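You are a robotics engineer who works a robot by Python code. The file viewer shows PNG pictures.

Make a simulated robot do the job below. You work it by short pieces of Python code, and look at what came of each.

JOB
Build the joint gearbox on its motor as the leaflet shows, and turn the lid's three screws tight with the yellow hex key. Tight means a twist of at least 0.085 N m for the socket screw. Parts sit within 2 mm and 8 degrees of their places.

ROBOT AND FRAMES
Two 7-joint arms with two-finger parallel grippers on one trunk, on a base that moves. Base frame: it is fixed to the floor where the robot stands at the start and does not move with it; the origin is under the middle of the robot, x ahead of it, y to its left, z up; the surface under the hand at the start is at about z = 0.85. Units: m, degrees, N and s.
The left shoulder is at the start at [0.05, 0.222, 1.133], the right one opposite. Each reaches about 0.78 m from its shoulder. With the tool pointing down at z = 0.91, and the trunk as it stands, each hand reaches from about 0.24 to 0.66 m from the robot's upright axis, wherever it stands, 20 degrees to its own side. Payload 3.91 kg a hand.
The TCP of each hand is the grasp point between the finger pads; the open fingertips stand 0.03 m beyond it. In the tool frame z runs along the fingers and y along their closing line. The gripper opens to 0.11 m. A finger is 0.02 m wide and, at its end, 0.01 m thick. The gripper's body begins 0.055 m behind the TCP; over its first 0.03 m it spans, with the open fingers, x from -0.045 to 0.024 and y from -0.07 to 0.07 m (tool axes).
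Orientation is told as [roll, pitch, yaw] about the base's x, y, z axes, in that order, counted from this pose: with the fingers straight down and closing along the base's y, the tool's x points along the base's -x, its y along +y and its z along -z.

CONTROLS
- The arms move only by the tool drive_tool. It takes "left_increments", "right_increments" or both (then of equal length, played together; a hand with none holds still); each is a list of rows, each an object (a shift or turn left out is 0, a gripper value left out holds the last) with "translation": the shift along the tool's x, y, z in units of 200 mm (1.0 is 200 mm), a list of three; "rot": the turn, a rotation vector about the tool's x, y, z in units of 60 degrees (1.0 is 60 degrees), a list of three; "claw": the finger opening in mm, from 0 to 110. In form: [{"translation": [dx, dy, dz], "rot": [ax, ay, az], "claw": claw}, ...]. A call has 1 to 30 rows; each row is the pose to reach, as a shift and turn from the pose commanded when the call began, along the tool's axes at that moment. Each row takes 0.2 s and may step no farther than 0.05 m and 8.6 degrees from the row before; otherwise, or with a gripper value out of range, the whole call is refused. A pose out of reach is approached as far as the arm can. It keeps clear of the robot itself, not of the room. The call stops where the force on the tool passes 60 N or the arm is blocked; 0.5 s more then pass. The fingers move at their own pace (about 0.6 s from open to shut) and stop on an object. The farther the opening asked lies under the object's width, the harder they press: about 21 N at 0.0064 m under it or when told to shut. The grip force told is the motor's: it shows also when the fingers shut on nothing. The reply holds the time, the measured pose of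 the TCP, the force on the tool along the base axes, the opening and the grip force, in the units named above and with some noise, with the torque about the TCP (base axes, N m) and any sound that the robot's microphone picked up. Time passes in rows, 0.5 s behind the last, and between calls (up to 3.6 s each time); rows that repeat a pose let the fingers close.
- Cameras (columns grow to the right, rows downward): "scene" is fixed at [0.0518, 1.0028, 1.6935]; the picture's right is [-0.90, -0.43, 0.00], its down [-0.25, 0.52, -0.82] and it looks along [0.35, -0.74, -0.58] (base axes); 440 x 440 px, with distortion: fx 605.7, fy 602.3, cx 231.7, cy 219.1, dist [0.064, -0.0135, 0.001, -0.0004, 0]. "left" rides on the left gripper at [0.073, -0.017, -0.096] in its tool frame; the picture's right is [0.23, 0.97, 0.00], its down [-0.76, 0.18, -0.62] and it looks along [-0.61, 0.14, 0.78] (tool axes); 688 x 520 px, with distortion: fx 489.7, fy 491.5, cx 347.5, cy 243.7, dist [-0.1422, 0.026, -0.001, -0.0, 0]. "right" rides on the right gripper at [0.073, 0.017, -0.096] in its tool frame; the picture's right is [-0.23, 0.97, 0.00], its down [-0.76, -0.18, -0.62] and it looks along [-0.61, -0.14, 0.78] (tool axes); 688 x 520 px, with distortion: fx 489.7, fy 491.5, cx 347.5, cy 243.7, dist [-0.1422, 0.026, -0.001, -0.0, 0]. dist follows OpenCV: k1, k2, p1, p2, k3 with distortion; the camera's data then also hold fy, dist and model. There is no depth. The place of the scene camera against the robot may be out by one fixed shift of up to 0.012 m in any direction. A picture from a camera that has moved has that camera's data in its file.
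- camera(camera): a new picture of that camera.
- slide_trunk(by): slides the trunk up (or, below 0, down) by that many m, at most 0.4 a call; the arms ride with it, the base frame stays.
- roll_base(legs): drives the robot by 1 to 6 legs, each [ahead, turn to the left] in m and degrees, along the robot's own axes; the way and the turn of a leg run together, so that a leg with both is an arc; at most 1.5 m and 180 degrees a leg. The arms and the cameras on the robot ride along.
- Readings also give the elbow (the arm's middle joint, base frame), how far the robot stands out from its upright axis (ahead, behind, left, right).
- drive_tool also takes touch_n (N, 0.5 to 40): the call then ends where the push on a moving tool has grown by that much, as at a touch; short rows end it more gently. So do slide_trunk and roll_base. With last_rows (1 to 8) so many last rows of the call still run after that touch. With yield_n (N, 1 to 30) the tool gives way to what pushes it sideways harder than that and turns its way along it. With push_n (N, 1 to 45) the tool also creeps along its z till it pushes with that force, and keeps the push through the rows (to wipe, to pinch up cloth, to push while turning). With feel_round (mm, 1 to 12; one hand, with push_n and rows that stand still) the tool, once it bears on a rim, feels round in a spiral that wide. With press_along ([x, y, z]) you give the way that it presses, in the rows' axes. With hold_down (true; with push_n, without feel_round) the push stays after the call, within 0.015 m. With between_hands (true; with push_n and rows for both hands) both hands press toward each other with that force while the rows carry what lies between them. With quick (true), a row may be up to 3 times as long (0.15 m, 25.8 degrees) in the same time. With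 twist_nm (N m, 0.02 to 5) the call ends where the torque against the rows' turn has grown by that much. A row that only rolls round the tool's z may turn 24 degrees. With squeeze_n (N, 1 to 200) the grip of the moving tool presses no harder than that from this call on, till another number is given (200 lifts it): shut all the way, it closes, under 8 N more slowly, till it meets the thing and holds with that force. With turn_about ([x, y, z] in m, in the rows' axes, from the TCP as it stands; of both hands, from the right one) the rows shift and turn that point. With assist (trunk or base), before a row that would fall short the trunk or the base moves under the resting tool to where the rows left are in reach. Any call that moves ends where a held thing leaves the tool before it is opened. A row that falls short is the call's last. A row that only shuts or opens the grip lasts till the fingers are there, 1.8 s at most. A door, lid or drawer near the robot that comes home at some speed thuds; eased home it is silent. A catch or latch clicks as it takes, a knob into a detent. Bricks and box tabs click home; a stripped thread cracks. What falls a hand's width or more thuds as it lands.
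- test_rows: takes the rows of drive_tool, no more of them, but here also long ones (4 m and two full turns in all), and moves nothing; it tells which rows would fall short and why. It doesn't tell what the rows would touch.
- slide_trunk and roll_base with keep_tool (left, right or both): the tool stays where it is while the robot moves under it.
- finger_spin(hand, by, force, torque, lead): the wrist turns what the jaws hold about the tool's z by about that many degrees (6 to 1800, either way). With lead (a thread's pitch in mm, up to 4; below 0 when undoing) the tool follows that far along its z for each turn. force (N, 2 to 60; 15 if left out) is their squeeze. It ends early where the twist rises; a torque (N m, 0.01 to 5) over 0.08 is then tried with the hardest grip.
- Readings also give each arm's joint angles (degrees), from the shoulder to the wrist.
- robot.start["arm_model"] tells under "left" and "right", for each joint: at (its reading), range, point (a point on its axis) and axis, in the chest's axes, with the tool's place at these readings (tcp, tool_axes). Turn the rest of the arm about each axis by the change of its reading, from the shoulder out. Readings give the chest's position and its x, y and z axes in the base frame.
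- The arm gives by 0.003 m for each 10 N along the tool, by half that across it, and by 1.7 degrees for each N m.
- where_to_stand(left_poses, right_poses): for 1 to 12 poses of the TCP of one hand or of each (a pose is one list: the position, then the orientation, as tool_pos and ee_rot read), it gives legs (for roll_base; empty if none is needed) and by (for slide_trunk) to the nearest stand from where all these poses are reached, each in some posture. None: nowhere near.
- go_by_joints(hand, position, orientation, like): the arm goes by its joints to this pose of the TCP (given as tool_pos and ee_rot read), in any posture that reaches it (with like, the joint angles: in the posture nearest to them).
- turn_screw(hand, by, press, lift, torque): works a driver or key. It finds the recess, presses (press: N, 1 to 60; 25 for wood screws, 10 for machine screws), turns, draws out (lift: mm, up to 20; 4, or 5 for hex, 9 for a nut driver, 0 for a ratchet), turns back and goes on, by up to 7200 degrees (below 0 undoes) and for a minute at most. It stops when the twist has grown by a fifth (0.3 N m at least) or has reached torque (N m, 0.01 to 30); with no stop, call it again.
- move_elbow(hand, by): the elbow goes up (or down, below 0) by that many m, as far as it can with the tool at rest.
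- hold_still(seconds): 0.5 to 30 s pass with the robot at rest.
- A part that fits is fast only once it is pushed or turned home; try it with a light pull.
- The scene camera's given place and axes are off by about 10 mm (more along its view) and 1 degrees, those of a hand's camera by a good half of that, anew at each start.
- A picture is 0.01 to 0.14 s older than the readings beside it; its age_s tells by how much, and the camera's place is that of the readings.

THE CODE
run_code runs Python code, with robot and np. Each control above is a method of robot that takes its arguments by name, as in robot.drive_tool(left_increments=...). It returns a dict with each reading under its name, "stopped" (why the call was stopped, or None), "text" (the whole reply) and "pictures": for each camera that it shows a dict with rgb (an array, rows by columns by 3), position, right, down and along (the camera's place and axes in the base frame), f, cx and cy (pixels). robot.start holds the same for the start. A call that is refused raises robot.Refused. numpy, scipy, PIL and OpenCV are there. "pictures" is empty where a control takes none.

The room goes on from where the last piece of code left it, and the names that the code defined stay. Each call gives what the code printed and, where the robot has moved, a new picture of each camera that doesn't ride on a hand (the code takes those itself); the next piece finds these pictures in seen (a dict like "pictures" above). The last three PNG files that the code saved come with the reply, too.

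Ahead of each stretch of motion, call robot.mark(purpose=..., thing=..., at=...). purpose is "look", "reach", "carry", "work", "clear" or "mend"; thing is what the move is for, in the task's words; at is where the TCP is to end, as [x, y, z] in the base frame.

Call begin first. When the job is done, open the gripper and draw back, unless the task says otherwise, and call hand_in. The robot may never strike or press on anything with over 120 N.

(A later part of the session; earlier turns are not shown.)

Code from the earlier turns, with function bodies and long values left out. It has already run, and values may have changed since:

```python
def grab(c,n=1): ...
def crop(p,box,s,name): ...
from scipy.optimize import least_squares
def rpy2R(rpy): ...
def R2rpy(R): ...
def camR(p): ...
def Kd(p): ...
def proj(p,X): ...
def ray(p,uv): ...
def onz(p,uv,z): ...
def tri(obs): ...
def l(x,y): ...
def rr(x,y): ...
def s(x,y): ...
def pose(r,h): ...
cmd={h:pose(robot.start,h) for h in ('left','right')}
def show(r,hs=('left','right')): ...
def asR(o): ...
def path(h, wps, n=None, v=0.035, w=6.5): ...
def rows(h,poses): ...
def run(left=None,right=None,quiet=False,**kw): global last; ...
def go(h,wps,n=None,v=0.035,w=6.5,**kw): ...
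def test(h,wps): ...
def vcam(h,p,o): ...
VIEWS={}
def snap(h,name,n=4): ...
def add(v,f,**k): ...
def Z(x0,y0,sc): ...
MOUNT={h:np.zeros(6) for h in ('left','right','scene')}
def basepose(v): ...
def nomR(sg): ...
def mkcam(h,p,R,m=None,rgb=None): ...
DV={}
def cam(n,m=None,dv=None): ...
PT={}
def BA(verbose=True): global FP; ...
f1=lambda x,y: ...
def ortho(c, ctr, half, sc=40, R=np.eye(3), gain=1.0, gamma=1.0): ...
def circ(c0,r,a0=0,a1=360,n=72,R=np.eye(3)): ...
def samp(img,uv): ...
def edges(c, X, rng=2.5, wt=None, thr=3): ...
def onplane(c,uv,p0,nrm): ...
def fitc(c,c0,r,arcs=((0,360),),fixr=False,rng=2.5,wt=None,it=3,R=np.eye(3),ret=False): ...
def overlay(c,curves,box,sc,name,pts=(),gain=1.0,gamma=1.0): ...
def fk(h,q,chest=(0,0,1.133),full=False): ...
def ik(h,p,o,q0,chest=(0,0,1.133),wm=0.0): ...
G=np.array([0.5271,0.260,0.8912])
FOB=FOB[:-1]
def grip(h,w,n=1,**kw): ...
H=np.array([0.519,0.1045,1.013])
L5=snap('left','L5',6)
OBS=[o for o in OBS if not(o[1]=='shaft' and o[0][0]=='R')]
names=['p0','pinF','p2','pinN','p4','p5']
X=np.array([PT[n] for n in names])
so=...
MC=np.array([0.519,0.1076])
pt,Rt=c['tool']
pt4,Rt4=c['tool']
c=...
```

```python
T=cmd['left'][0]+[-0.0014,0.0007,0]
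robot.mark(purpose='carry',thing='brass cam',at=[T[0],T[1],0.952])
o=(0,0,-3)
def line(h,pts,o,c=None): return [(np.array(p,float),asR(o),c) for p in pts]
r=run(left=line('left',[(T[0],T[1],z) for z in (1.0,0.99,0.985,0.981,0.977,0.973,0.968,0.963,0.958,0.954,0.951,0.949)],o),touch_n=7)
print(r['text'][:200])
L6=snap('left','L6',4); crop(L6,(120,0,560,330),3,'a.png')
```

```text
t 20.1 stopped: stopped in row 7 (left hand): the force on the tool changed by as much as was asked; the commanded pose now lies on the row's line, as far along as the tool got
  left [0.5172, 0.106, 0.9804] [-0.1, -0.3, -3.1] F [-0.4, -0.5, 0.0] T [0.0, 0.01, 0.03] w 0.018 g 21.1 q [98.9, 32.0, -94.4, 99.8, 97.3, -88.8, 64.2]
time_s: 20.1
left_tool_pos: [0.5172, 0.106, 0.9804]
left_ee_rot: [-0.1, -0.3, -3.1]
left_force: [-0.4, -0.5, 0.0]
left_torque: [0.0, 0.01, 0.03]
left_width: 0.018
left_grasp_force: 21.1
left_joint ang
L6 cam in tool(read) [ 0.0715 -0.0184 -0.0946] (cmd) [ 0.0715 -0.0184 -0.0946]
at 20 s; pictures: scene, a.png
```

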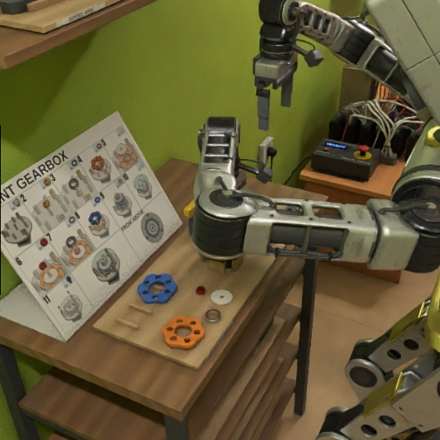

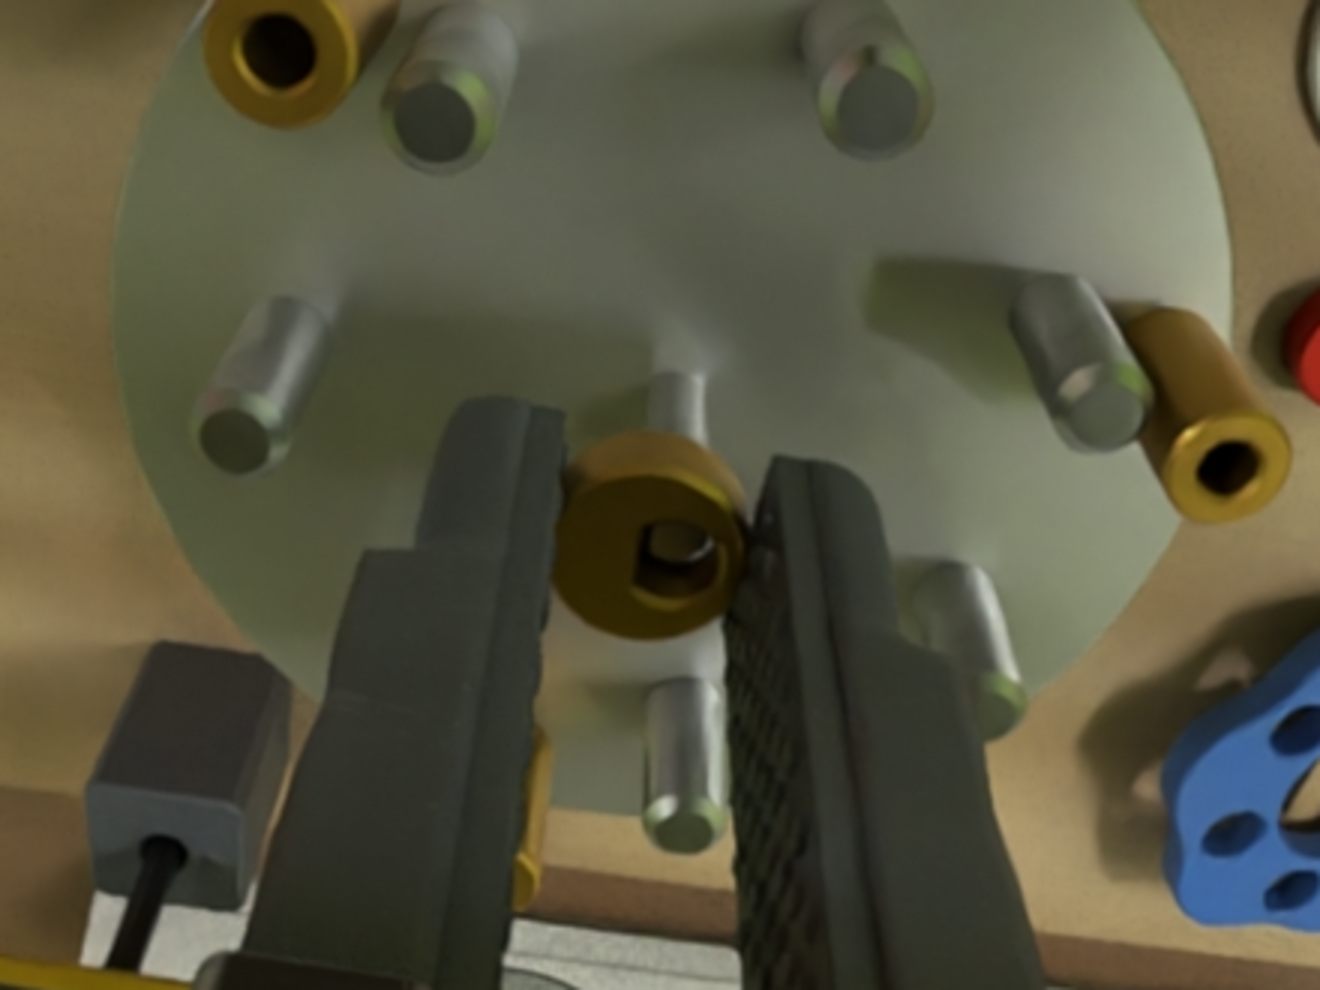

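```python
add('L6',Z(120,0,3),p5=(235,441),p4=(436,122),pinN=(877,109),p2=(1108,417),stA=(1228,467),stB=(278,51),p0=(683,830),keyH=(162,853),b4=(1233,834))
BA(False); print(DV['L6']*1e3)
c=cam('L6'); pt,Rt=c['tool']; print(pt,R2rpy(Rt))
for n in ('p0','pinF','p2','pinN','p4','p5','stA','stB','stC','shaft'): print(n,PT[n])
sh=PT['shaft']
overlay(c,[circ(sh,0.003),circ(sh-[0,0,.001],0.004),circ([sh[0],sh[1],0.9215],0.004),circ(pt+Rt@[-0.0012,0.0024,0.0245],0.00525),circ(pt+Rt@[-0.0013,0,0.0245],0.0089)],(295,110,385,220),11,'a.png',gamma=0.6)
crop(L6,(295,110,385,220),11,'b.png')
```

```text
[ 0.6307 -0.0334 -0.4597 -0.4608 -1.279   0.801 ]
[0.5182 0.1055 0.9794] [-0.1179 -0.3299 -3.0768]
p0 [0.5599 0.116  0.9477]
pinF [0.5384 0.1459 0.9459]
p2 [0.5011 0.147  0.9463]
pinN [0.4773 0.1182 0.9462]
p4 [0.4848 0.0817 0.9462]
p5 [0.5178 0.0647 0.9469]
stA [0.5039 0.1606 0.947 ]
stB [0.4805 0.0682 0.9472]
stC [0.572  0.0942 0.947 ]
shaft [0.5187 0.1077 0.9511]
at 20 s; pictures: a.png, b.png
```

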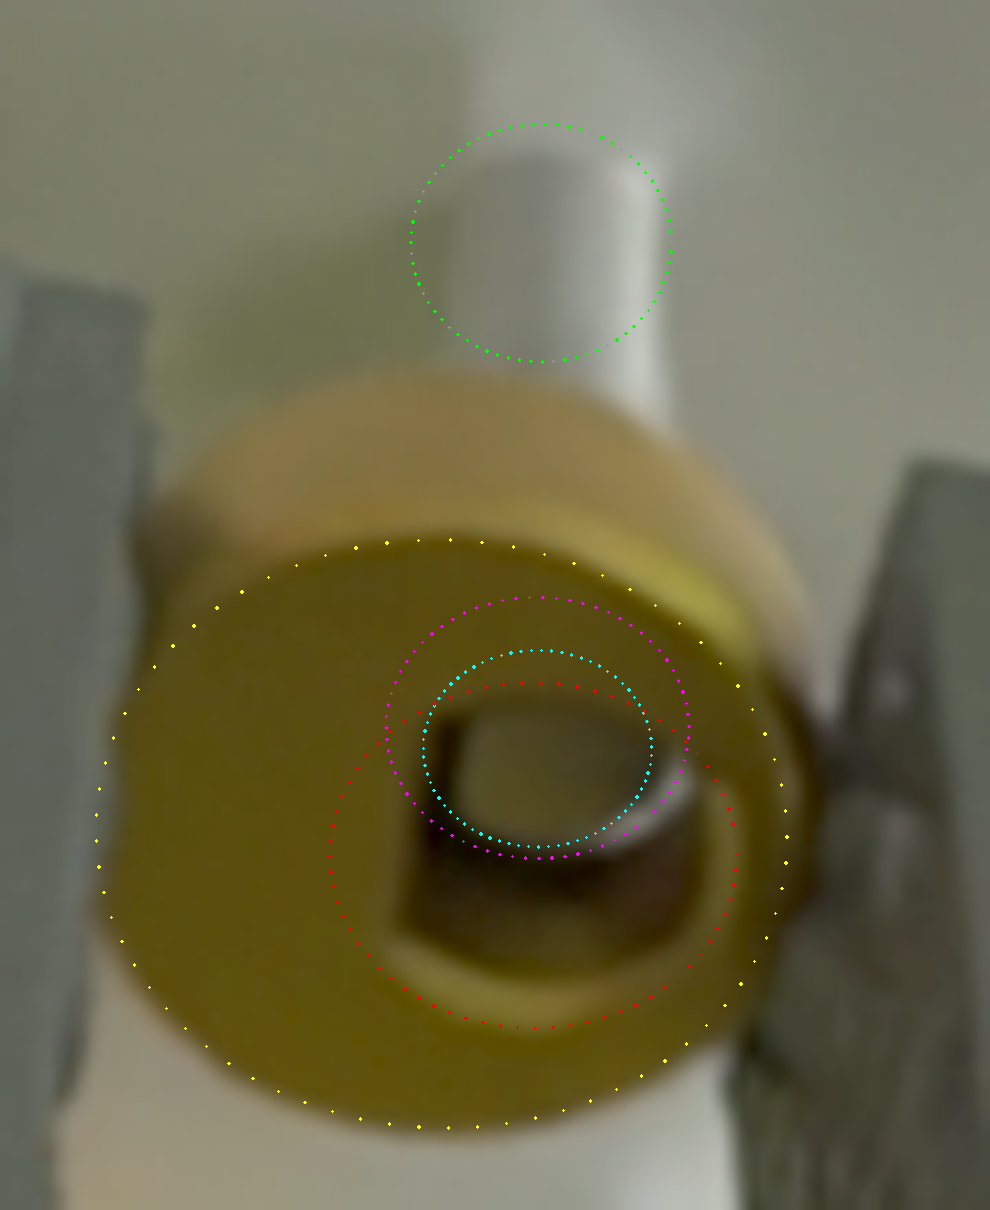

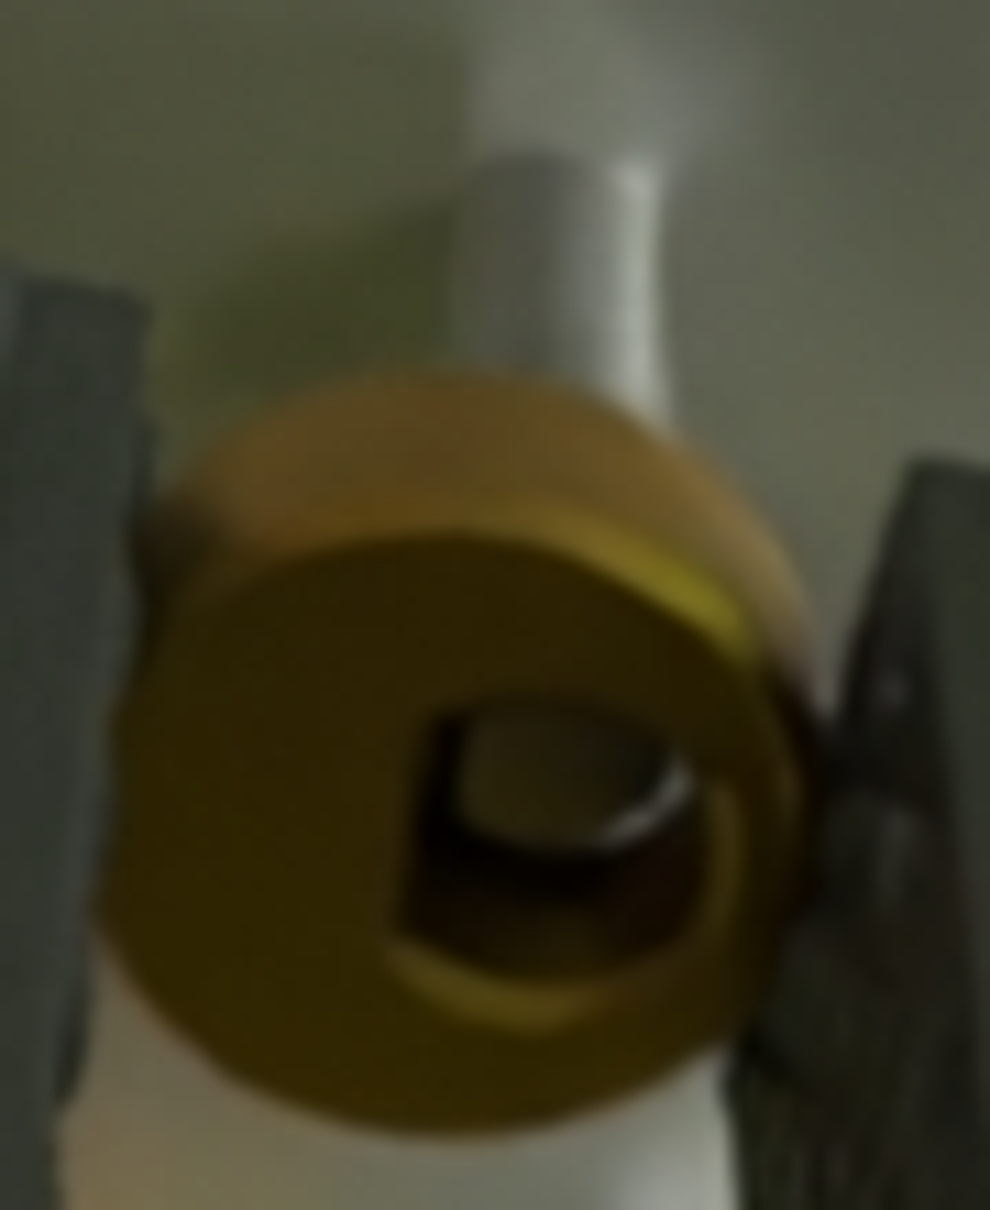

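```python
def still(h,n=3): return [(cmd[h][0],cmd[h][1],None)]*n
robot.mark(purpose='work',thing='brass cam',at=[0.5175,0.1055,0.953])
r=run(left=still('left',3),push_n=10,feel_round=2)
print(r['text'][:700])
L7=snap('left','L7',4); crop(L7,(120,0,560,330),3,'a.png')
```

```text
t 39.2 stopped: None
  left [0.5173, 0.104, 0.9544] [0.0, -0.3, -3.6] F [0.8, 2.4, 6.5] T [-0.05, -0.02, 0.06] w 0.0185 g 21.3 q [93.8, 32.0, -92.8, 100.0, 92.9, -88.6, 64.2]
time_s: 39.2
left_tool_pos: [0.5173, 0.104, 0.9544]
left_ee_rot: [0.0, -0.3, -3.6]
left_force: [0.8, 2.4, 6.5]
left_mean force: [1.73, 0.58, 7.02]
left_torque: [-0.05, -0.02, 0.06]
left_width: 0.0185
left_grasp_force: 21.3
left_joint angles: [93.8, 32.0, -92.8, 100.0, 92.9, -88.6, 64.2]
left_elbow: [0.3889, 0.363, 1.1471]
right_tool_pos: [0.4763, -0.0588, 1.1694]
right_ee_rot: [0.1, 0.0, 0.0]
right_force: [1.2, 0.4, -0.9]
right_mean force: [0.01, 0.06, 0.02]
right_torque: [0.0, -0.01, 0.05]
right_width: 0.11
right_grasp_force: 0.0
right_joint angles: [108.7, 19.9, -70.6, 88.8, -71.1, 115.1, -103.8]
right_elbow: [0.3952, -0.3056, 1.2334]
left joints allow a turn about the tool's z of: [230.0,
L7 cam in tool(read) [ 0.0707 -0.0168 -0.0948] (cmd) [ 0.0707 -0.0168 -0.0948]
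at 39 s; pictures: scene, a.png
```

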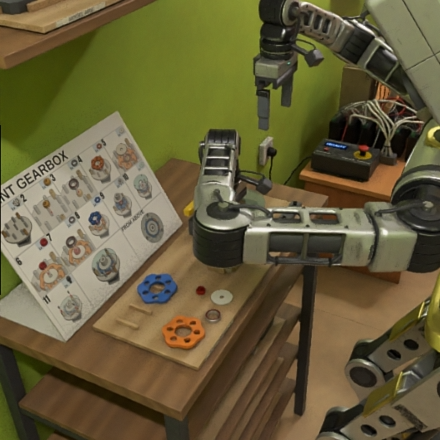

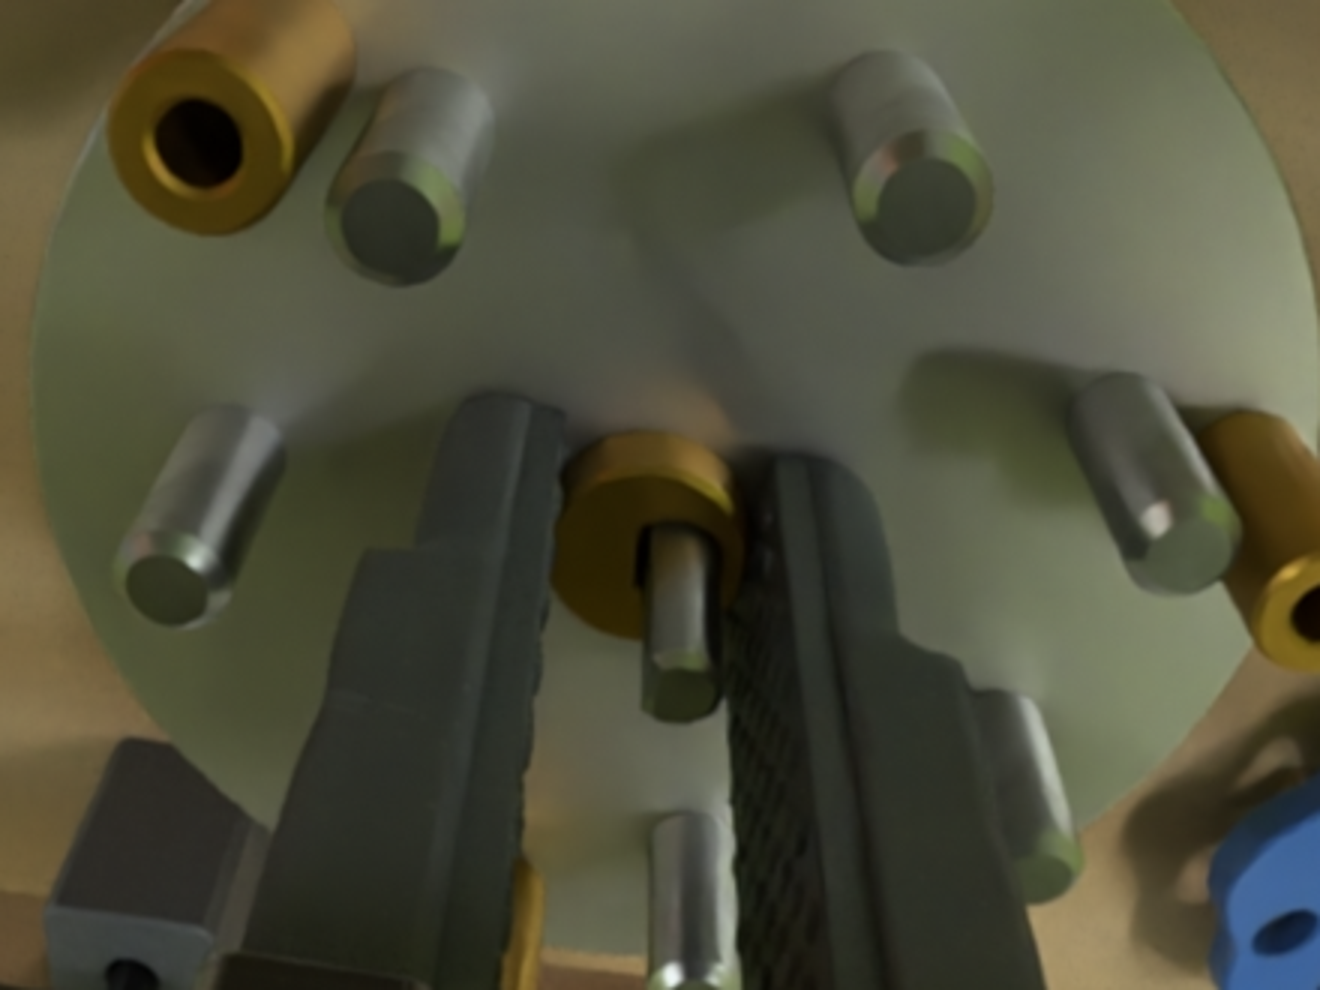

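```python
print(r['text'][700:]); print([k for k in r.keys()])
add('L7',Z(120,0,3),p5=(165,591),p4=(390,231),pinN=(925,211),p2=(1187,558),stB=(198,143),b4=(1284,934))
BA(False); print(DV['L7']*1e3)
c=cam('L7'); pt,Rt=c['tool']; print(pt,R2rpy(Rt)); sh=PT['shaft']; print(sh)
overlay(c,[circ(sh,0.003),circ(sh-[0,0,.001],0.004),circ([sh[0],sh[1]-0.0025,0.9215],0.0098),circ([sh[0],sh[1]-0.0025,0.9295],0.009),circ(pt+Rt@[-0.0013,0,0.0245],0.0089)],(290,125,390,250),10,'a.png',gamma=0.6)
```

```text
-110.0]
the left tool went since the first touch: [0.0001, -0.0005, 0.0]
trunk travel left (down, up): [-0.375, 0.107]
robot x, y, heading: [0.0787, 0.0012, 0.1]
stands out: [0.486, 0.293, 0.422, 0.374]
chest position: [0.0784, 0.001, 1.1328]
chest axes: [[1.0, 0.0013, 0.0003], [-0.0013, 1.0, -0.0001], [-0.0003, 0.0001, 1.0]]
['stopped', 'text', 'time_s', 'left_tool_pos', 'left_ee_rot', 'left_force', 'left_mean force', 'left_torque', 'left_width', 'left_grasp_force', 'left_joint angles', 'left_elbow', 'right_tool_pos', 'right_ee_rot', 'right_force', 'right_mean force', 'right_torque', 'right_width', 'right_grasp_force', 'right_joint angles', 'right_elbow', "left joints allow a turn about the tool's z of", 'the left tool went since the first touch', 'trunk travel left (down, up)', 'robot x, y, heading', 'stands out', 'chest position', 'chest axes', 'pictures']
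[ 0.2448  0.7861 -0.4525 -1.0659  0.3013  2.7354]
[0.5183 0.1047 0.9535] [-0.0642 -0.2781 -3.509 ]
[0.5186 0.1075 0.9512]
at 39 s; pictures: a.png
```

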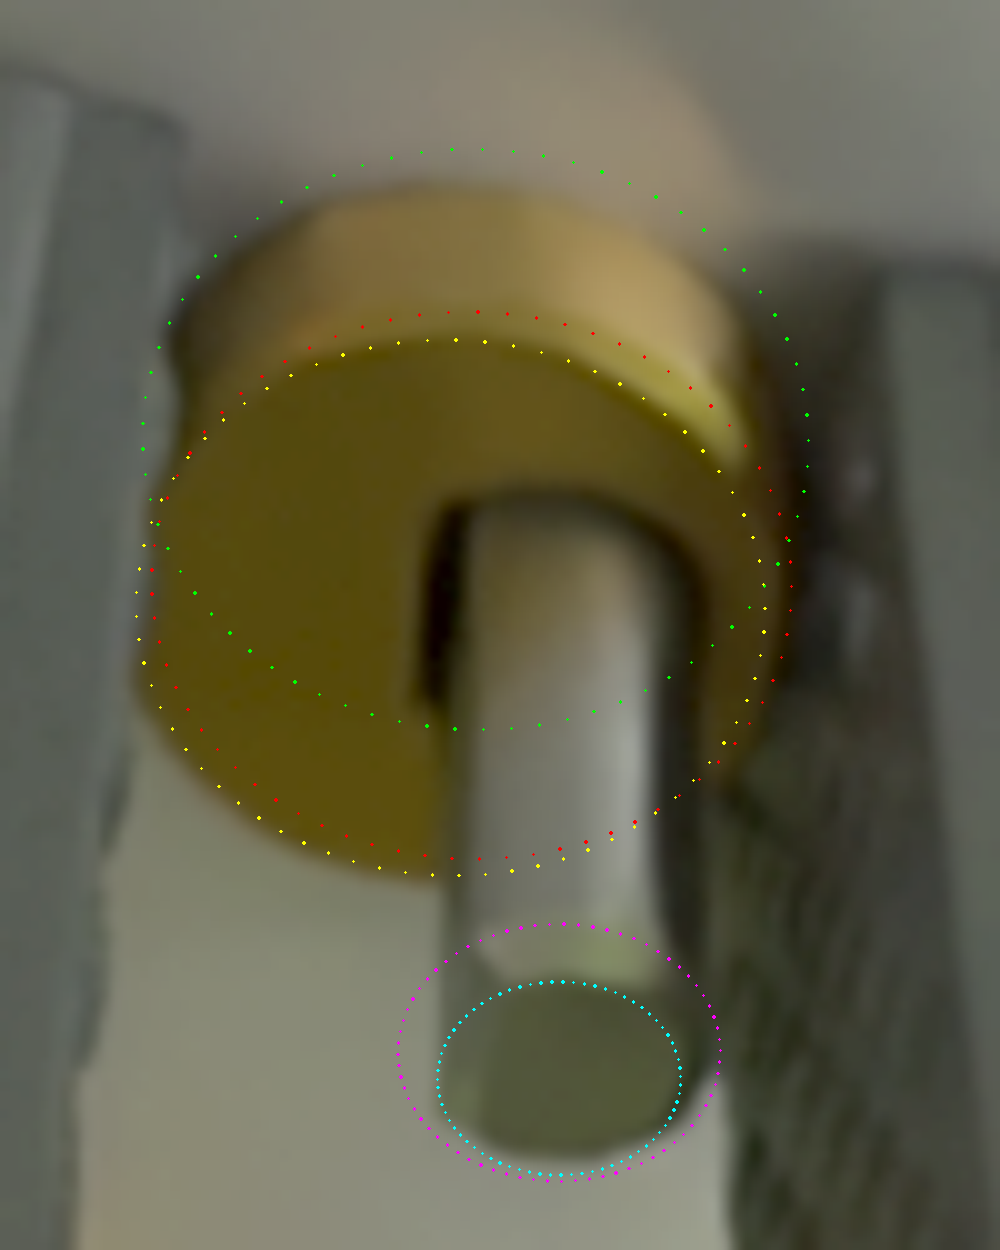

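```python
c=cam('L3'); B=PT['brg1'].copy(); print(B)
ortho(c,B,0.022,25).save('b.png')
for zz in (0.867,0.868):
  print(zz,[fitc(c,[B[0],B[1],zz],rr_,rng=1.8,wt=(1,-1,0)) for rr_ in (0.0115,0.0137)])
G=np.array([B[0],B[1],0.8915])
robot.mark(purpose='clear',thing='brass cam',at=[0.5173,0.104,1.0])
p=cmd['left'][0].copy()
r=run(left=[(p+[0,0,0.0005],cmd['left'][1],28)])
robot.mark(purpose='reach',thing='first bearing',at=(G+[0,0,0.045]).tolist())
r=go('left',[(p+[0,0,0.04],(0,0,-3),28),((0.50,0.17,1.0),(0,0,10),36),(G+[0,0,0.075],(0,0,28),42),(G+[0,0,0.04],(0,0,30),42)],v=0.03)
L8=snap('left','L8'); crop(L8,(120,0,560,330),3,'a.png')
```

```text
[0.4622 0.2683 0.8688]
0.867 [(array([0.4614, 0.2674, 0.867 ]), np.float64(0.011937833557851501), 0.112, 90), (array([0.4624, 0.2682, 0.867 ]), np.float64(0.01302733068246658), 0.303, 73)]
0.868 [(array([0.4618, 0.2677, 0.868 ]), np.float64(0.011884198133936904), 0.111, 90), (array([0.4617, 0.2677, 0.868 ]), np.float64(0.014085338343090566), 0.079, 90)]
t 40.2 stopped: None
  left [0.5169, 0.1039, 0.9544] [-0.1, -0.5, -3.1] F [1.1, 1.6, 7.0] T [-0.01, 0.02, -0.03] w 0.0288 g 0.5 q [93.7, 32.1, -92.7, 100.2, 92.6, -88.6, 64.9]
t 42.8 stopped: None
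  left [0.4593, 0.2663, 0.9276] [0.2, 0.4, 30.6] F [-0.8, 0.6, 0.4] T [-0.01, -0.01, -0.03] w 0.0425 g 0.1 q [90.0, 65.2, -93.3, 117.9, 88.9, -87.3, 83.3]
L8 cam in tool(read) [ 0.0715 -0.0169 -0.0962] (cmd) [ 0.0741 -0.0183 -0.0927]
at 43 s; pictures: scene, b.png, a.png
```

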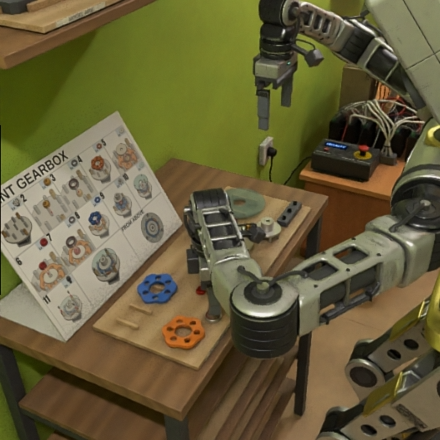

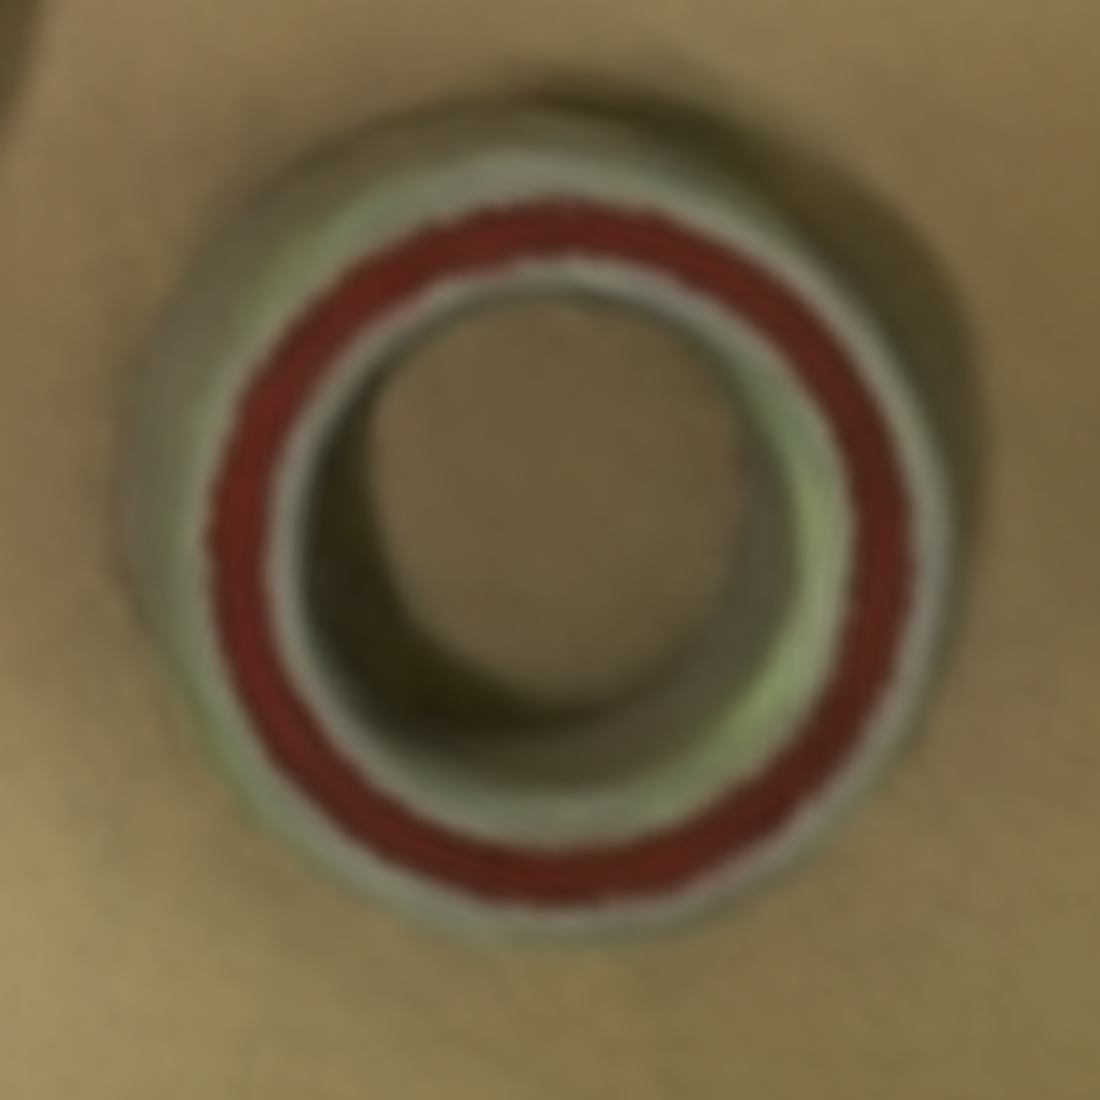

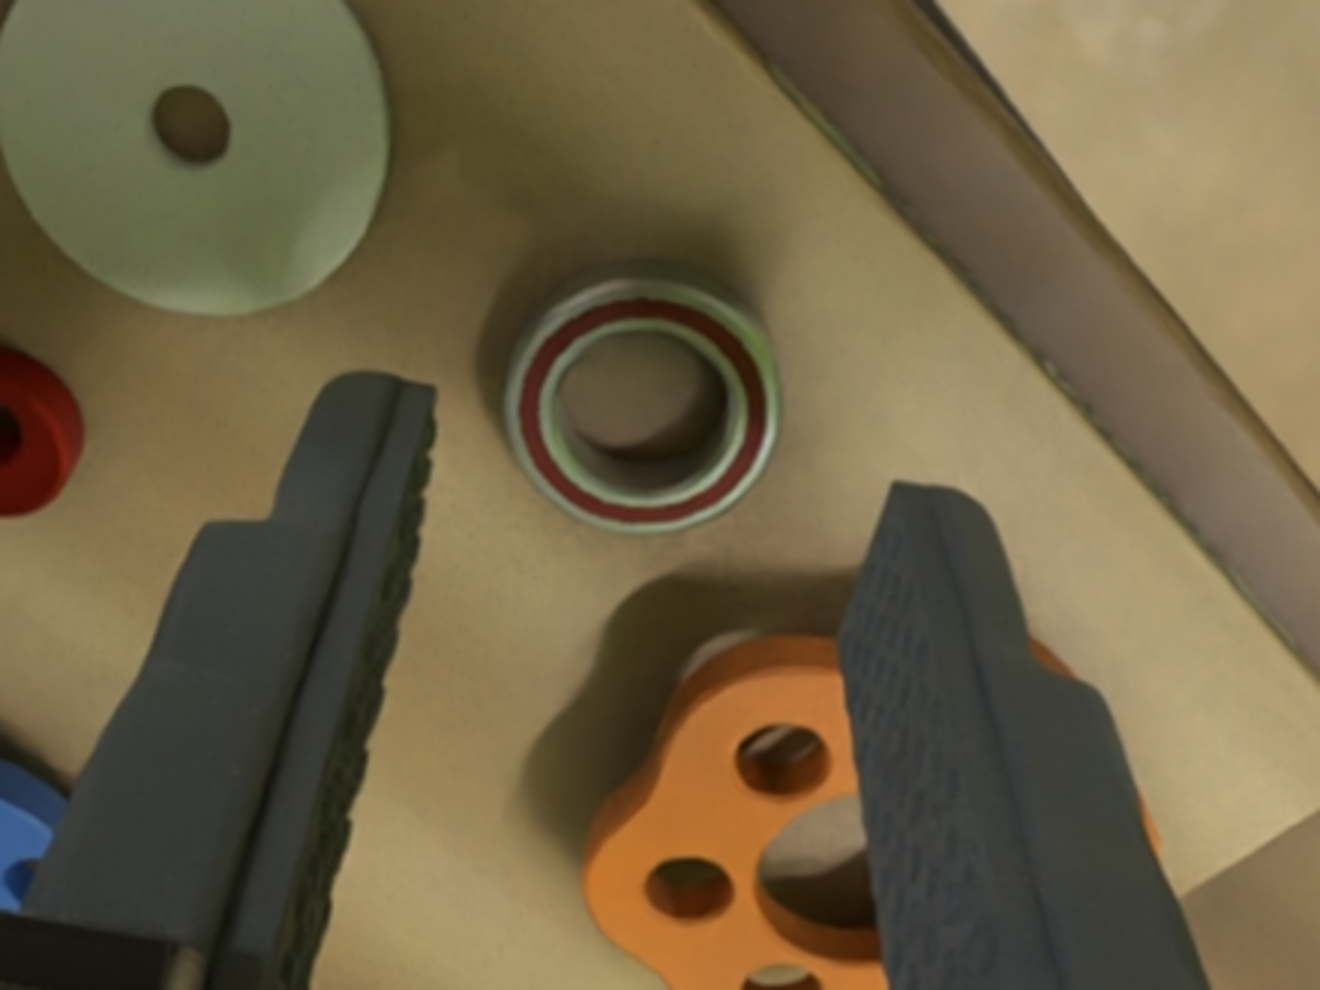

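```python
BIAS={'left':np.array([-0.0003,0,0.0012]),'right':np.zeros(3)}
def nocmd(n):
    v=VIEWS[n]; v['cmd']=(v['rd'][0]-BIAS[v['h']],v['rd'][1]); v.pop('bp',None)
for n in ('L6','L7','L8'): nocmd(n)
def addc(v,name,X,r,**k):
    c=cam(v); t=fitc(c,X,r,**k); 
    global OBS; OBS=[o for o in OBS if not(o[0]==v and o[1]==name)]; OBS.append((v,name,proj(c,t[0])[0])); return t
add('L8',Z(120,0,3),white=(192,124),o5=(783,760),o4=(689,888),brg1=(643,410))
BA(False)
for v in ('L8','L3'): print(addc(v,'brg1',PT['brg1'],0.0141,rng=1.8,wt=(1,-1,0)))
BA(False); print(DV['L8']*1e3,PT['brg1'],PT['white'],MOUNT['left'])
def sync(n):
    c=cam(n); h=c['h']; print('sync',(c['tool'][0]-cmd[h][0])*1e3,c['tool'][0],R2rpy(c['tool'][1])); cmd[h]=c['tool']
sync('L8')
B=PT['brg1'].copy()
G=np.array([B[0],B[1],0.8925])
robot.mark(purpose='reach',thing='first bearing',at=G.tolist())
r=go('left',[(G+[0,0,0.012],(0,0,30),42),(G,(0,0,30),42)],v=0.02)
L9=snap('left','L9'); crop(L9,(120,0,560,330),3,'a.png')
```

```text
(array([0.4626, 0.2685, 0.8682]), np.float64(0.014055710880307984), 0.091, 90)
(array([0.4619, 0.2677, 0.8682]), np.float64(0.014060368263231222), 0.078, 90)
[-0.0358  0.2949  0.0707  0.09   -0.1017  0.6319] [0.4622 0.2681 0.8691] [0.4719 0.2113 0.863 ] [-0.0017  0.0034  0.0023 -0.005   0.      0.0037]
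sync [-2.4439 -1.483  -4.2402] [0.4597 0.2668 0.9273] [ 0.1888  0.4383 30.6393]
t 44.0 stopped: None
  left [0.4638, 0.2694, 0.894] [0.1, 0.0, 30.0] F [0.3, 1.3, 0.2] T [-0.01, 0.0, 0.01] w 0.0425 g 0.0 q [87.1, 64.4, -97.0, 116.4, 84.4, -82.0, 82.5]
L9 cam in tool(read) [ 0.0731 -0.0168 -0.0923] (cmd) [ 0.071  -0.0166 -0.0938]
at 44 s; pictures: scene, a.png
```

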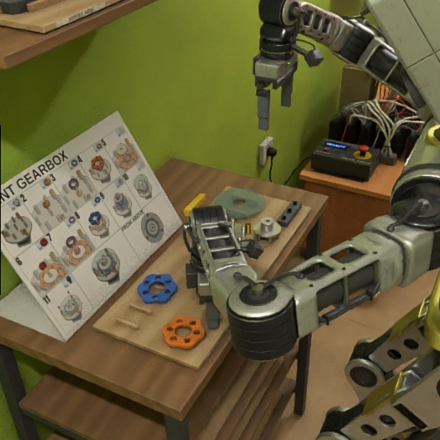

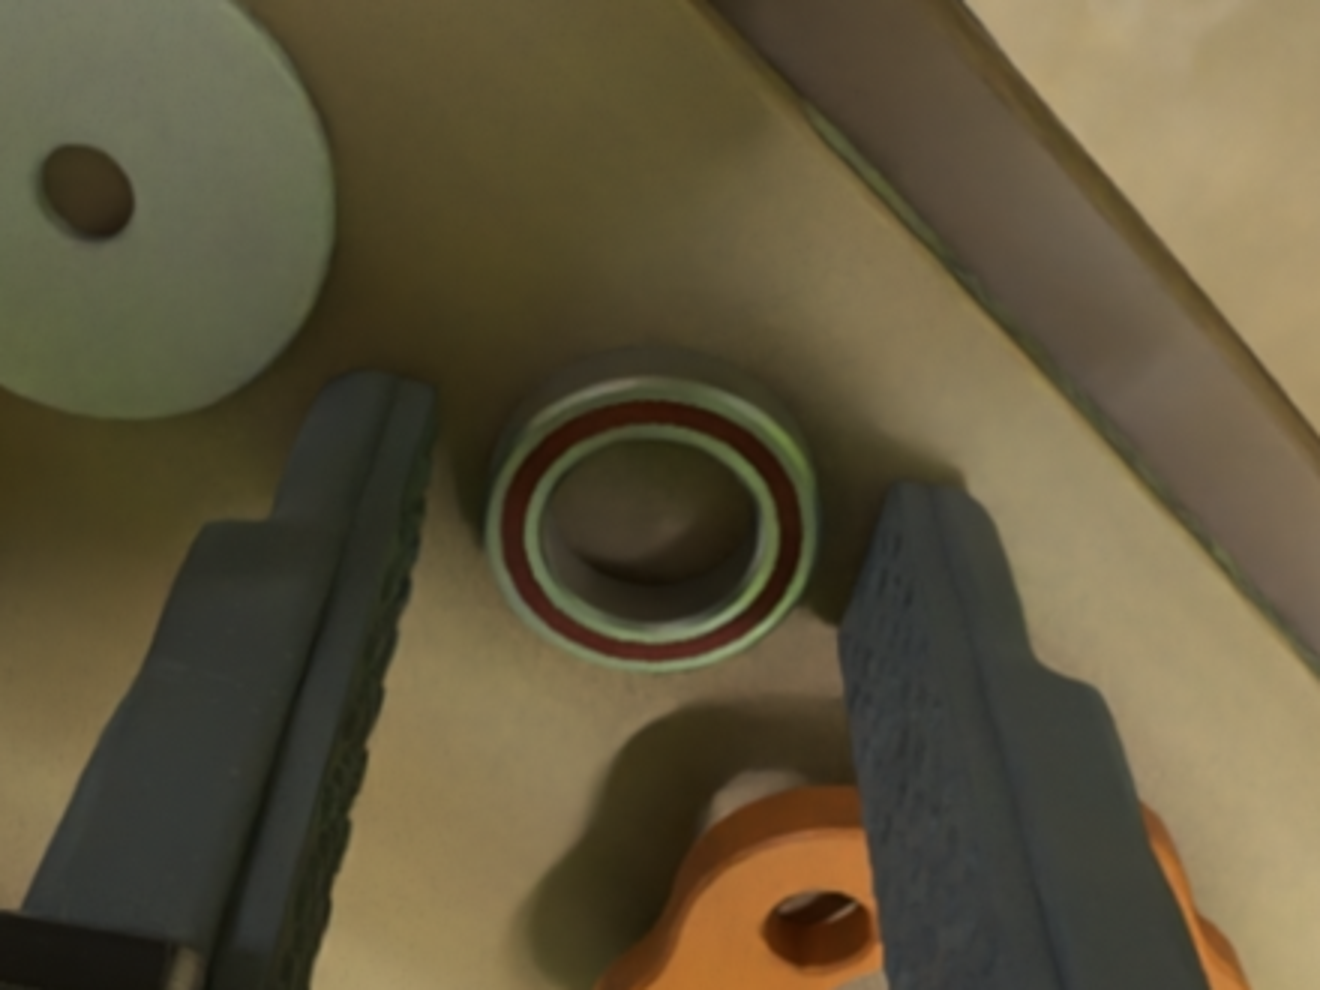

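```python
add('L9',Z(120,0,3),white=(87,192),o5=(818,930))
print(addc('L9','brg1',PT['brg1'],0.0141,rng=4,wt=(1,-1,0)))
BA(False); sync('L9'); c=cam('L9'); pt,Rt=c['tool']; print('bearing in tool',Rt.T@(PT['brg1']-pt))
r=grip('left',0)
H=np.array([0.5187,0.105,0.995])
robot.mark(purpose='carry',thing='first bearing',at=H.tolist())
p=cmd['left'][0]
r=go('left',[(p+[0,0,0.06],(0,0,28)),((0.495,0.19,1.0),(0,0,15)),(H,(0,0,0))],v=0.03)
L10=snap('left','L10',6); crop(L10,(120,0,560,330),3,'a.png')
```

```text
(array([0.4616, 0.2681, 0.8691]), np.float64(0.013946830037771165), 0.075, 90)
sync [1.2423 0.862  0.0388] [0.4634 0.269  0.8925] [ 0.0474 -0.0197 30.0371]
bearing in tool [ 0.0016 -0.      0.0237]
t 44.6 stopped: None
  left [0.4638, 0.2691, 0.8942] [0.1, 0.0, 30.0] F [0.3, -0.1, 1.6] T [-0.02, -0.01, 0.01] w 0.0307 g 20.9 q [87.1, 64.4, -97.0, 116.4, 84.4, -82.1, 82.6]
t 47.3 stopped: None
  left [0.5201, 0.1053, 0.9974] [-0.2, -0.1, -0.2] F [-0.1, -0.7, -1.3] T [0.01, 0.0, -0.03] w 0.0307 g 20.9 q [97.6, 31.7, -89.8, 98.4, 97.1, -93.0, 66.7]
L10 cam in tool(read) [ 0.0711 -0.0175 -0.0937] (cmd) [ 0.0699 -0.0166 -0.096 ]
at 47 s; pictures: scene, a.png
```

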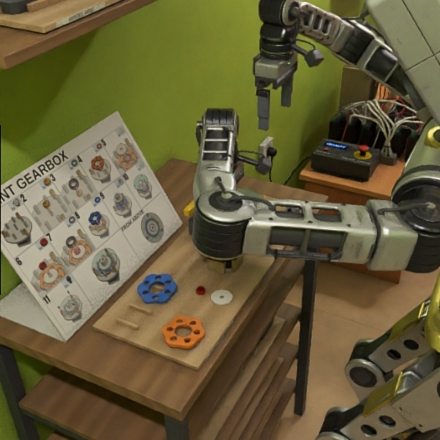

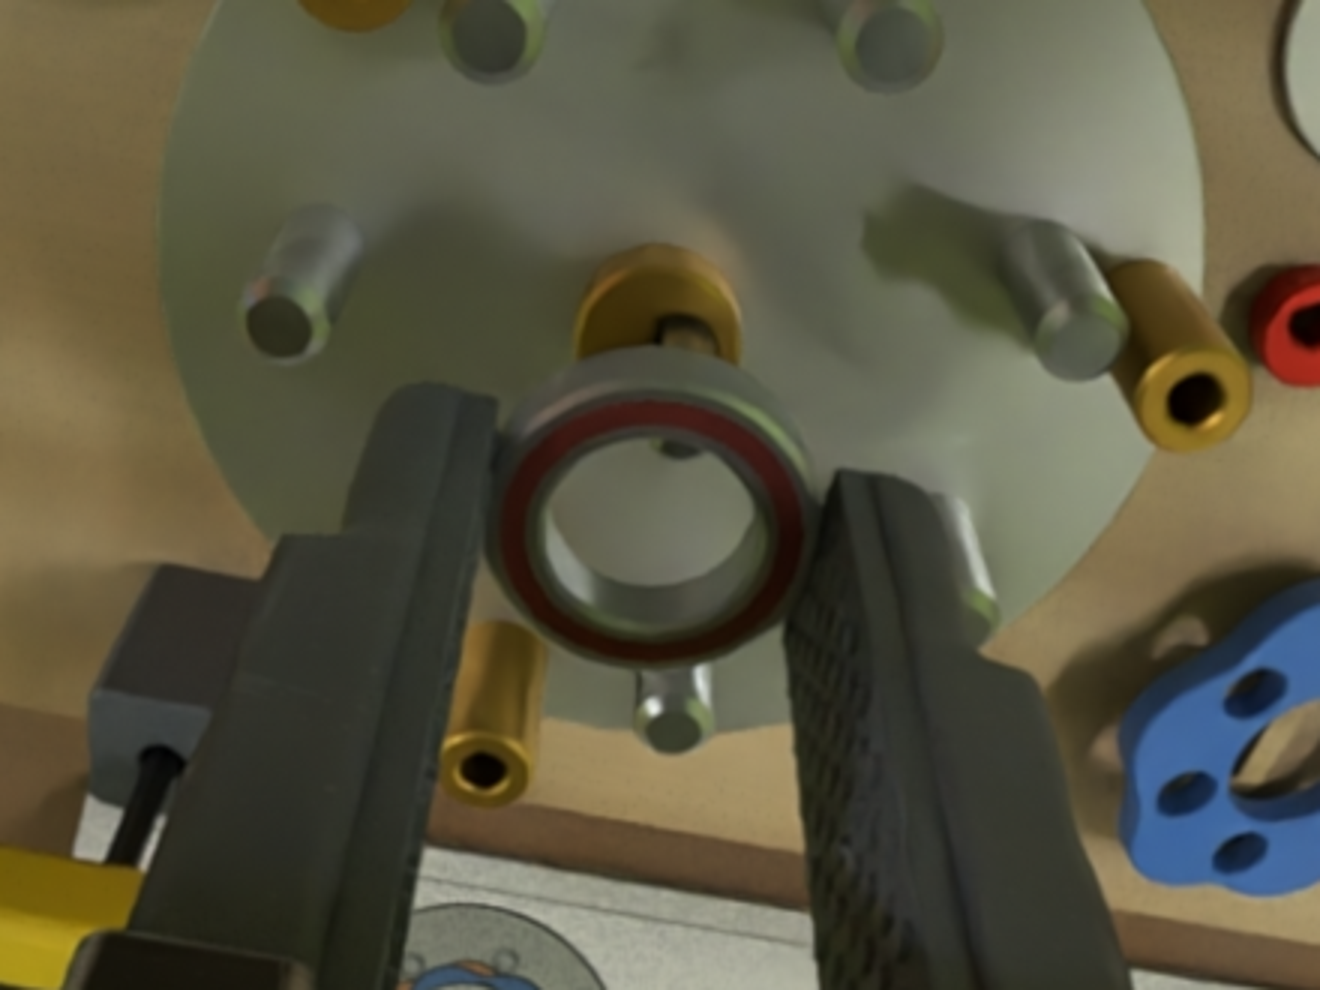

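```python
add('L10',Z(120,0,3),p5=(280,329),p4=(490,35),pinN=(893,42),p2=(1081,345),stA=(1196,400),stC=(483,771),p0=(672,732),b5=(1256,694),b4=(1187,795),b3=(1241,853))
BA(False); print(DV['L10']*1e3); sync('L10')
for n in ('p0','pinF','p2','pinN','p4','p5','stA','stB','stC','shaft'): print(n,PT[n])
c=cam('L10'); pt,Rt=c['tool']
for zt in (0.0227,0.0237):
    t=fitc(c,pt+Rt@[0.0016,0,zt],0.0141,rng=2.5,wt=(1,-1,0)); t2=fitc(c,t[0],0.0118,rng=2,wt=(1,-1,0)); print(zt,Rt.T@(t[0]-pt),t,t2)
print(fitc(c,[0.5187,0.105,0.9235],0.0098,[(115,245)],rng=4,wt=(0.5,0,-1),fixr=True))
print(fitc(cam('L7'),[0.519,0.105,0.9235],0.0098,[(125,235)],rng=4,wt=(0.5,0,-1),fixr=True))
ortho(c,[0.5187,0.105,0.9305],0.016,30).save('a.png')
for zz in (0.922,0.9235):
  print(zz,[fitc(cam(v),[*MC,zz],0.0625,a,rng=6)[:3] for v,a in (('L10',[(60,125),(235,305)]),('L6',[(110,135),(235,305)]))])
```

```text
[ 0.7951 -0.0868 -0.7045 -3.4456  0.4423 -0.2803]
sync [ 2.3383 -0.0651  0.0916] [0.521  0.1049 0.9951] [-0.3145 -0.0171 -0.1824]
p0 [0.56   0.1158 0.9473]
pinF [0.5383 0.1457 0.9459]
p2 [0.5011 0.1468 0.9462]
pinN [0.4771 0.1181 0.9464]
p4 [0.4846 0.0816 0.9464]
p5 [0.5178 0.0645 0.9465]
stA [0.5038 0.1604 0.9469]
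stB [0.4802 0.0681 0.9468]
stC [0.5718 0.0937 0.947 ]
shaft [0.5188 0.1075 0.9507]
0.0227 [ 0.0022 -0.0001  0.0227] (array([0.5189, 0.1047, 0.9724]), np.float64(0.0139378320737195), 0.108, 90) (array([0.5189, 0.1047, 0.9724]), np.float64(0.01160054249026693), 0.136, 90)
0.0237 [0.0016 0.     0.0237] (array([0.5195, 0.1048, 0.9714]), np.float64(0.014057710747495466), 0.109, 90) (array([0.5195, 0.1048, 0.9714]), np.float64(0.011699135626879997), 0.137, 90)
(array([0.5186, 0.1046, 0.9235]), 0.0098, 0.09, 30)
(array([0.5185, 0.1045, 0.9235]), 0.0098, 0.114, 25)
0.922 [(array([0.5187, 0.1073, 0.922 ]), np.float64(0.06268872960424421), 0.14), (array([0.5192, 0.1076, 0.922 ]), np.float64(0.06283785521389837), 0.145)]
0.9235 [(array([0.5181, 0.1072, 0.9235]), np.float64(0.06212152420378545), 0.136), (array([0.5184, 0.1074, 0.9235]), np.float64(0.06221490894591598), 0.145)]
at 47 s; pictures: a.png
```

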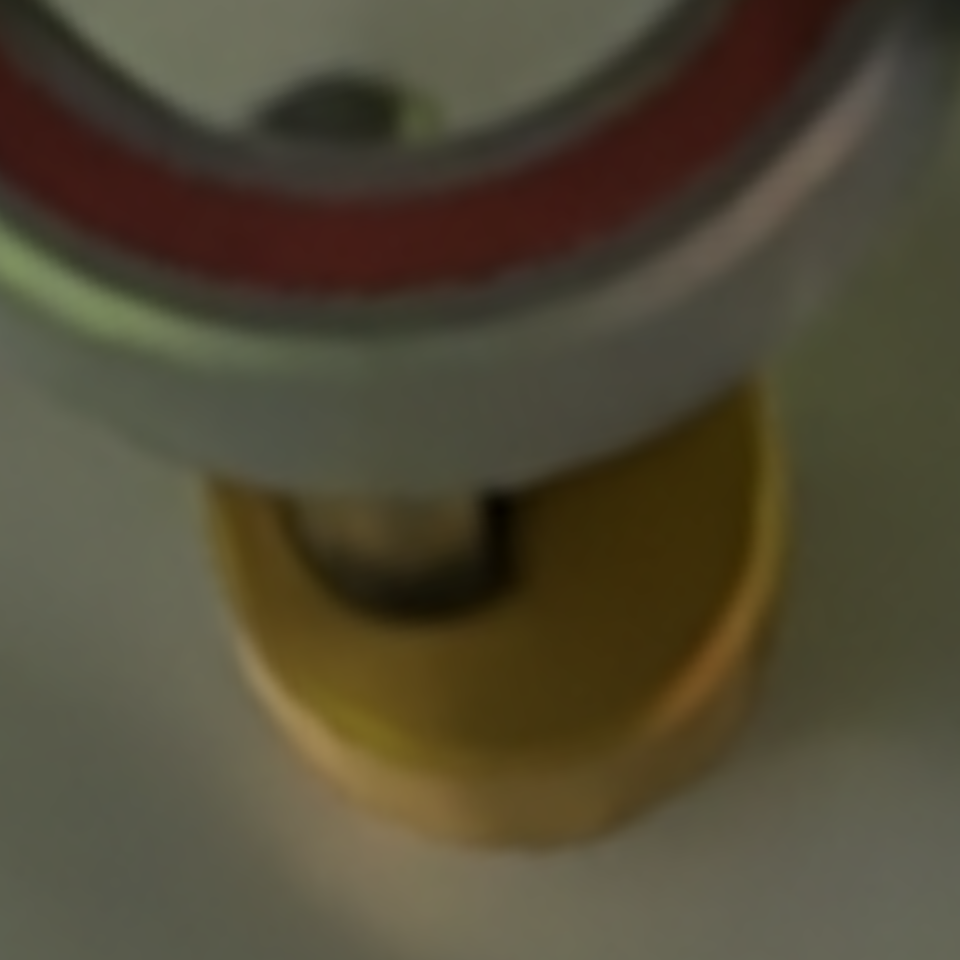

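```python
CAM1=np.array([0.5186,0.1046])
T=CAM1+[0.0016,0.0]
robot.mark(purpose='carry',thing='first bearing',at=[T[0],T[1],0.9535])
r=run(left=line('left',[(T[0],T[1],z) for z in (0.985,0.975,0.968,0.964,0.961,0.958,0.955,0.953,0.9515,0.9505)],(0,0,0)),touch_n=12)
L11=snap('left','L11',4); crop(L11,(120,0,560,330),3,'a.png')
```

```text
t 50.2 stopped: stopped in row 10 (left hand): the force on the tool changed by as much as was asked; the commanded pose now lies on the row's line, as far along as the tool got
  left [0.5176, 0.1039, 0.9594] [0.2, -0.2, 0.2] F [-0.9, 0.1, 0.5] T [0.01, 0.04, -0.01] w 0.0307 g 20.9 q [93.8, 32.0, -91.7, 100.0, 93.0, -89.9, 68.1]
L11 cam in tool(read) [ 0.0715 -0.0173 -0.0941] (cmd) [ 0.0715 -0.0173 -0.0941]
at 50 s; pictures: scene, a.png
```

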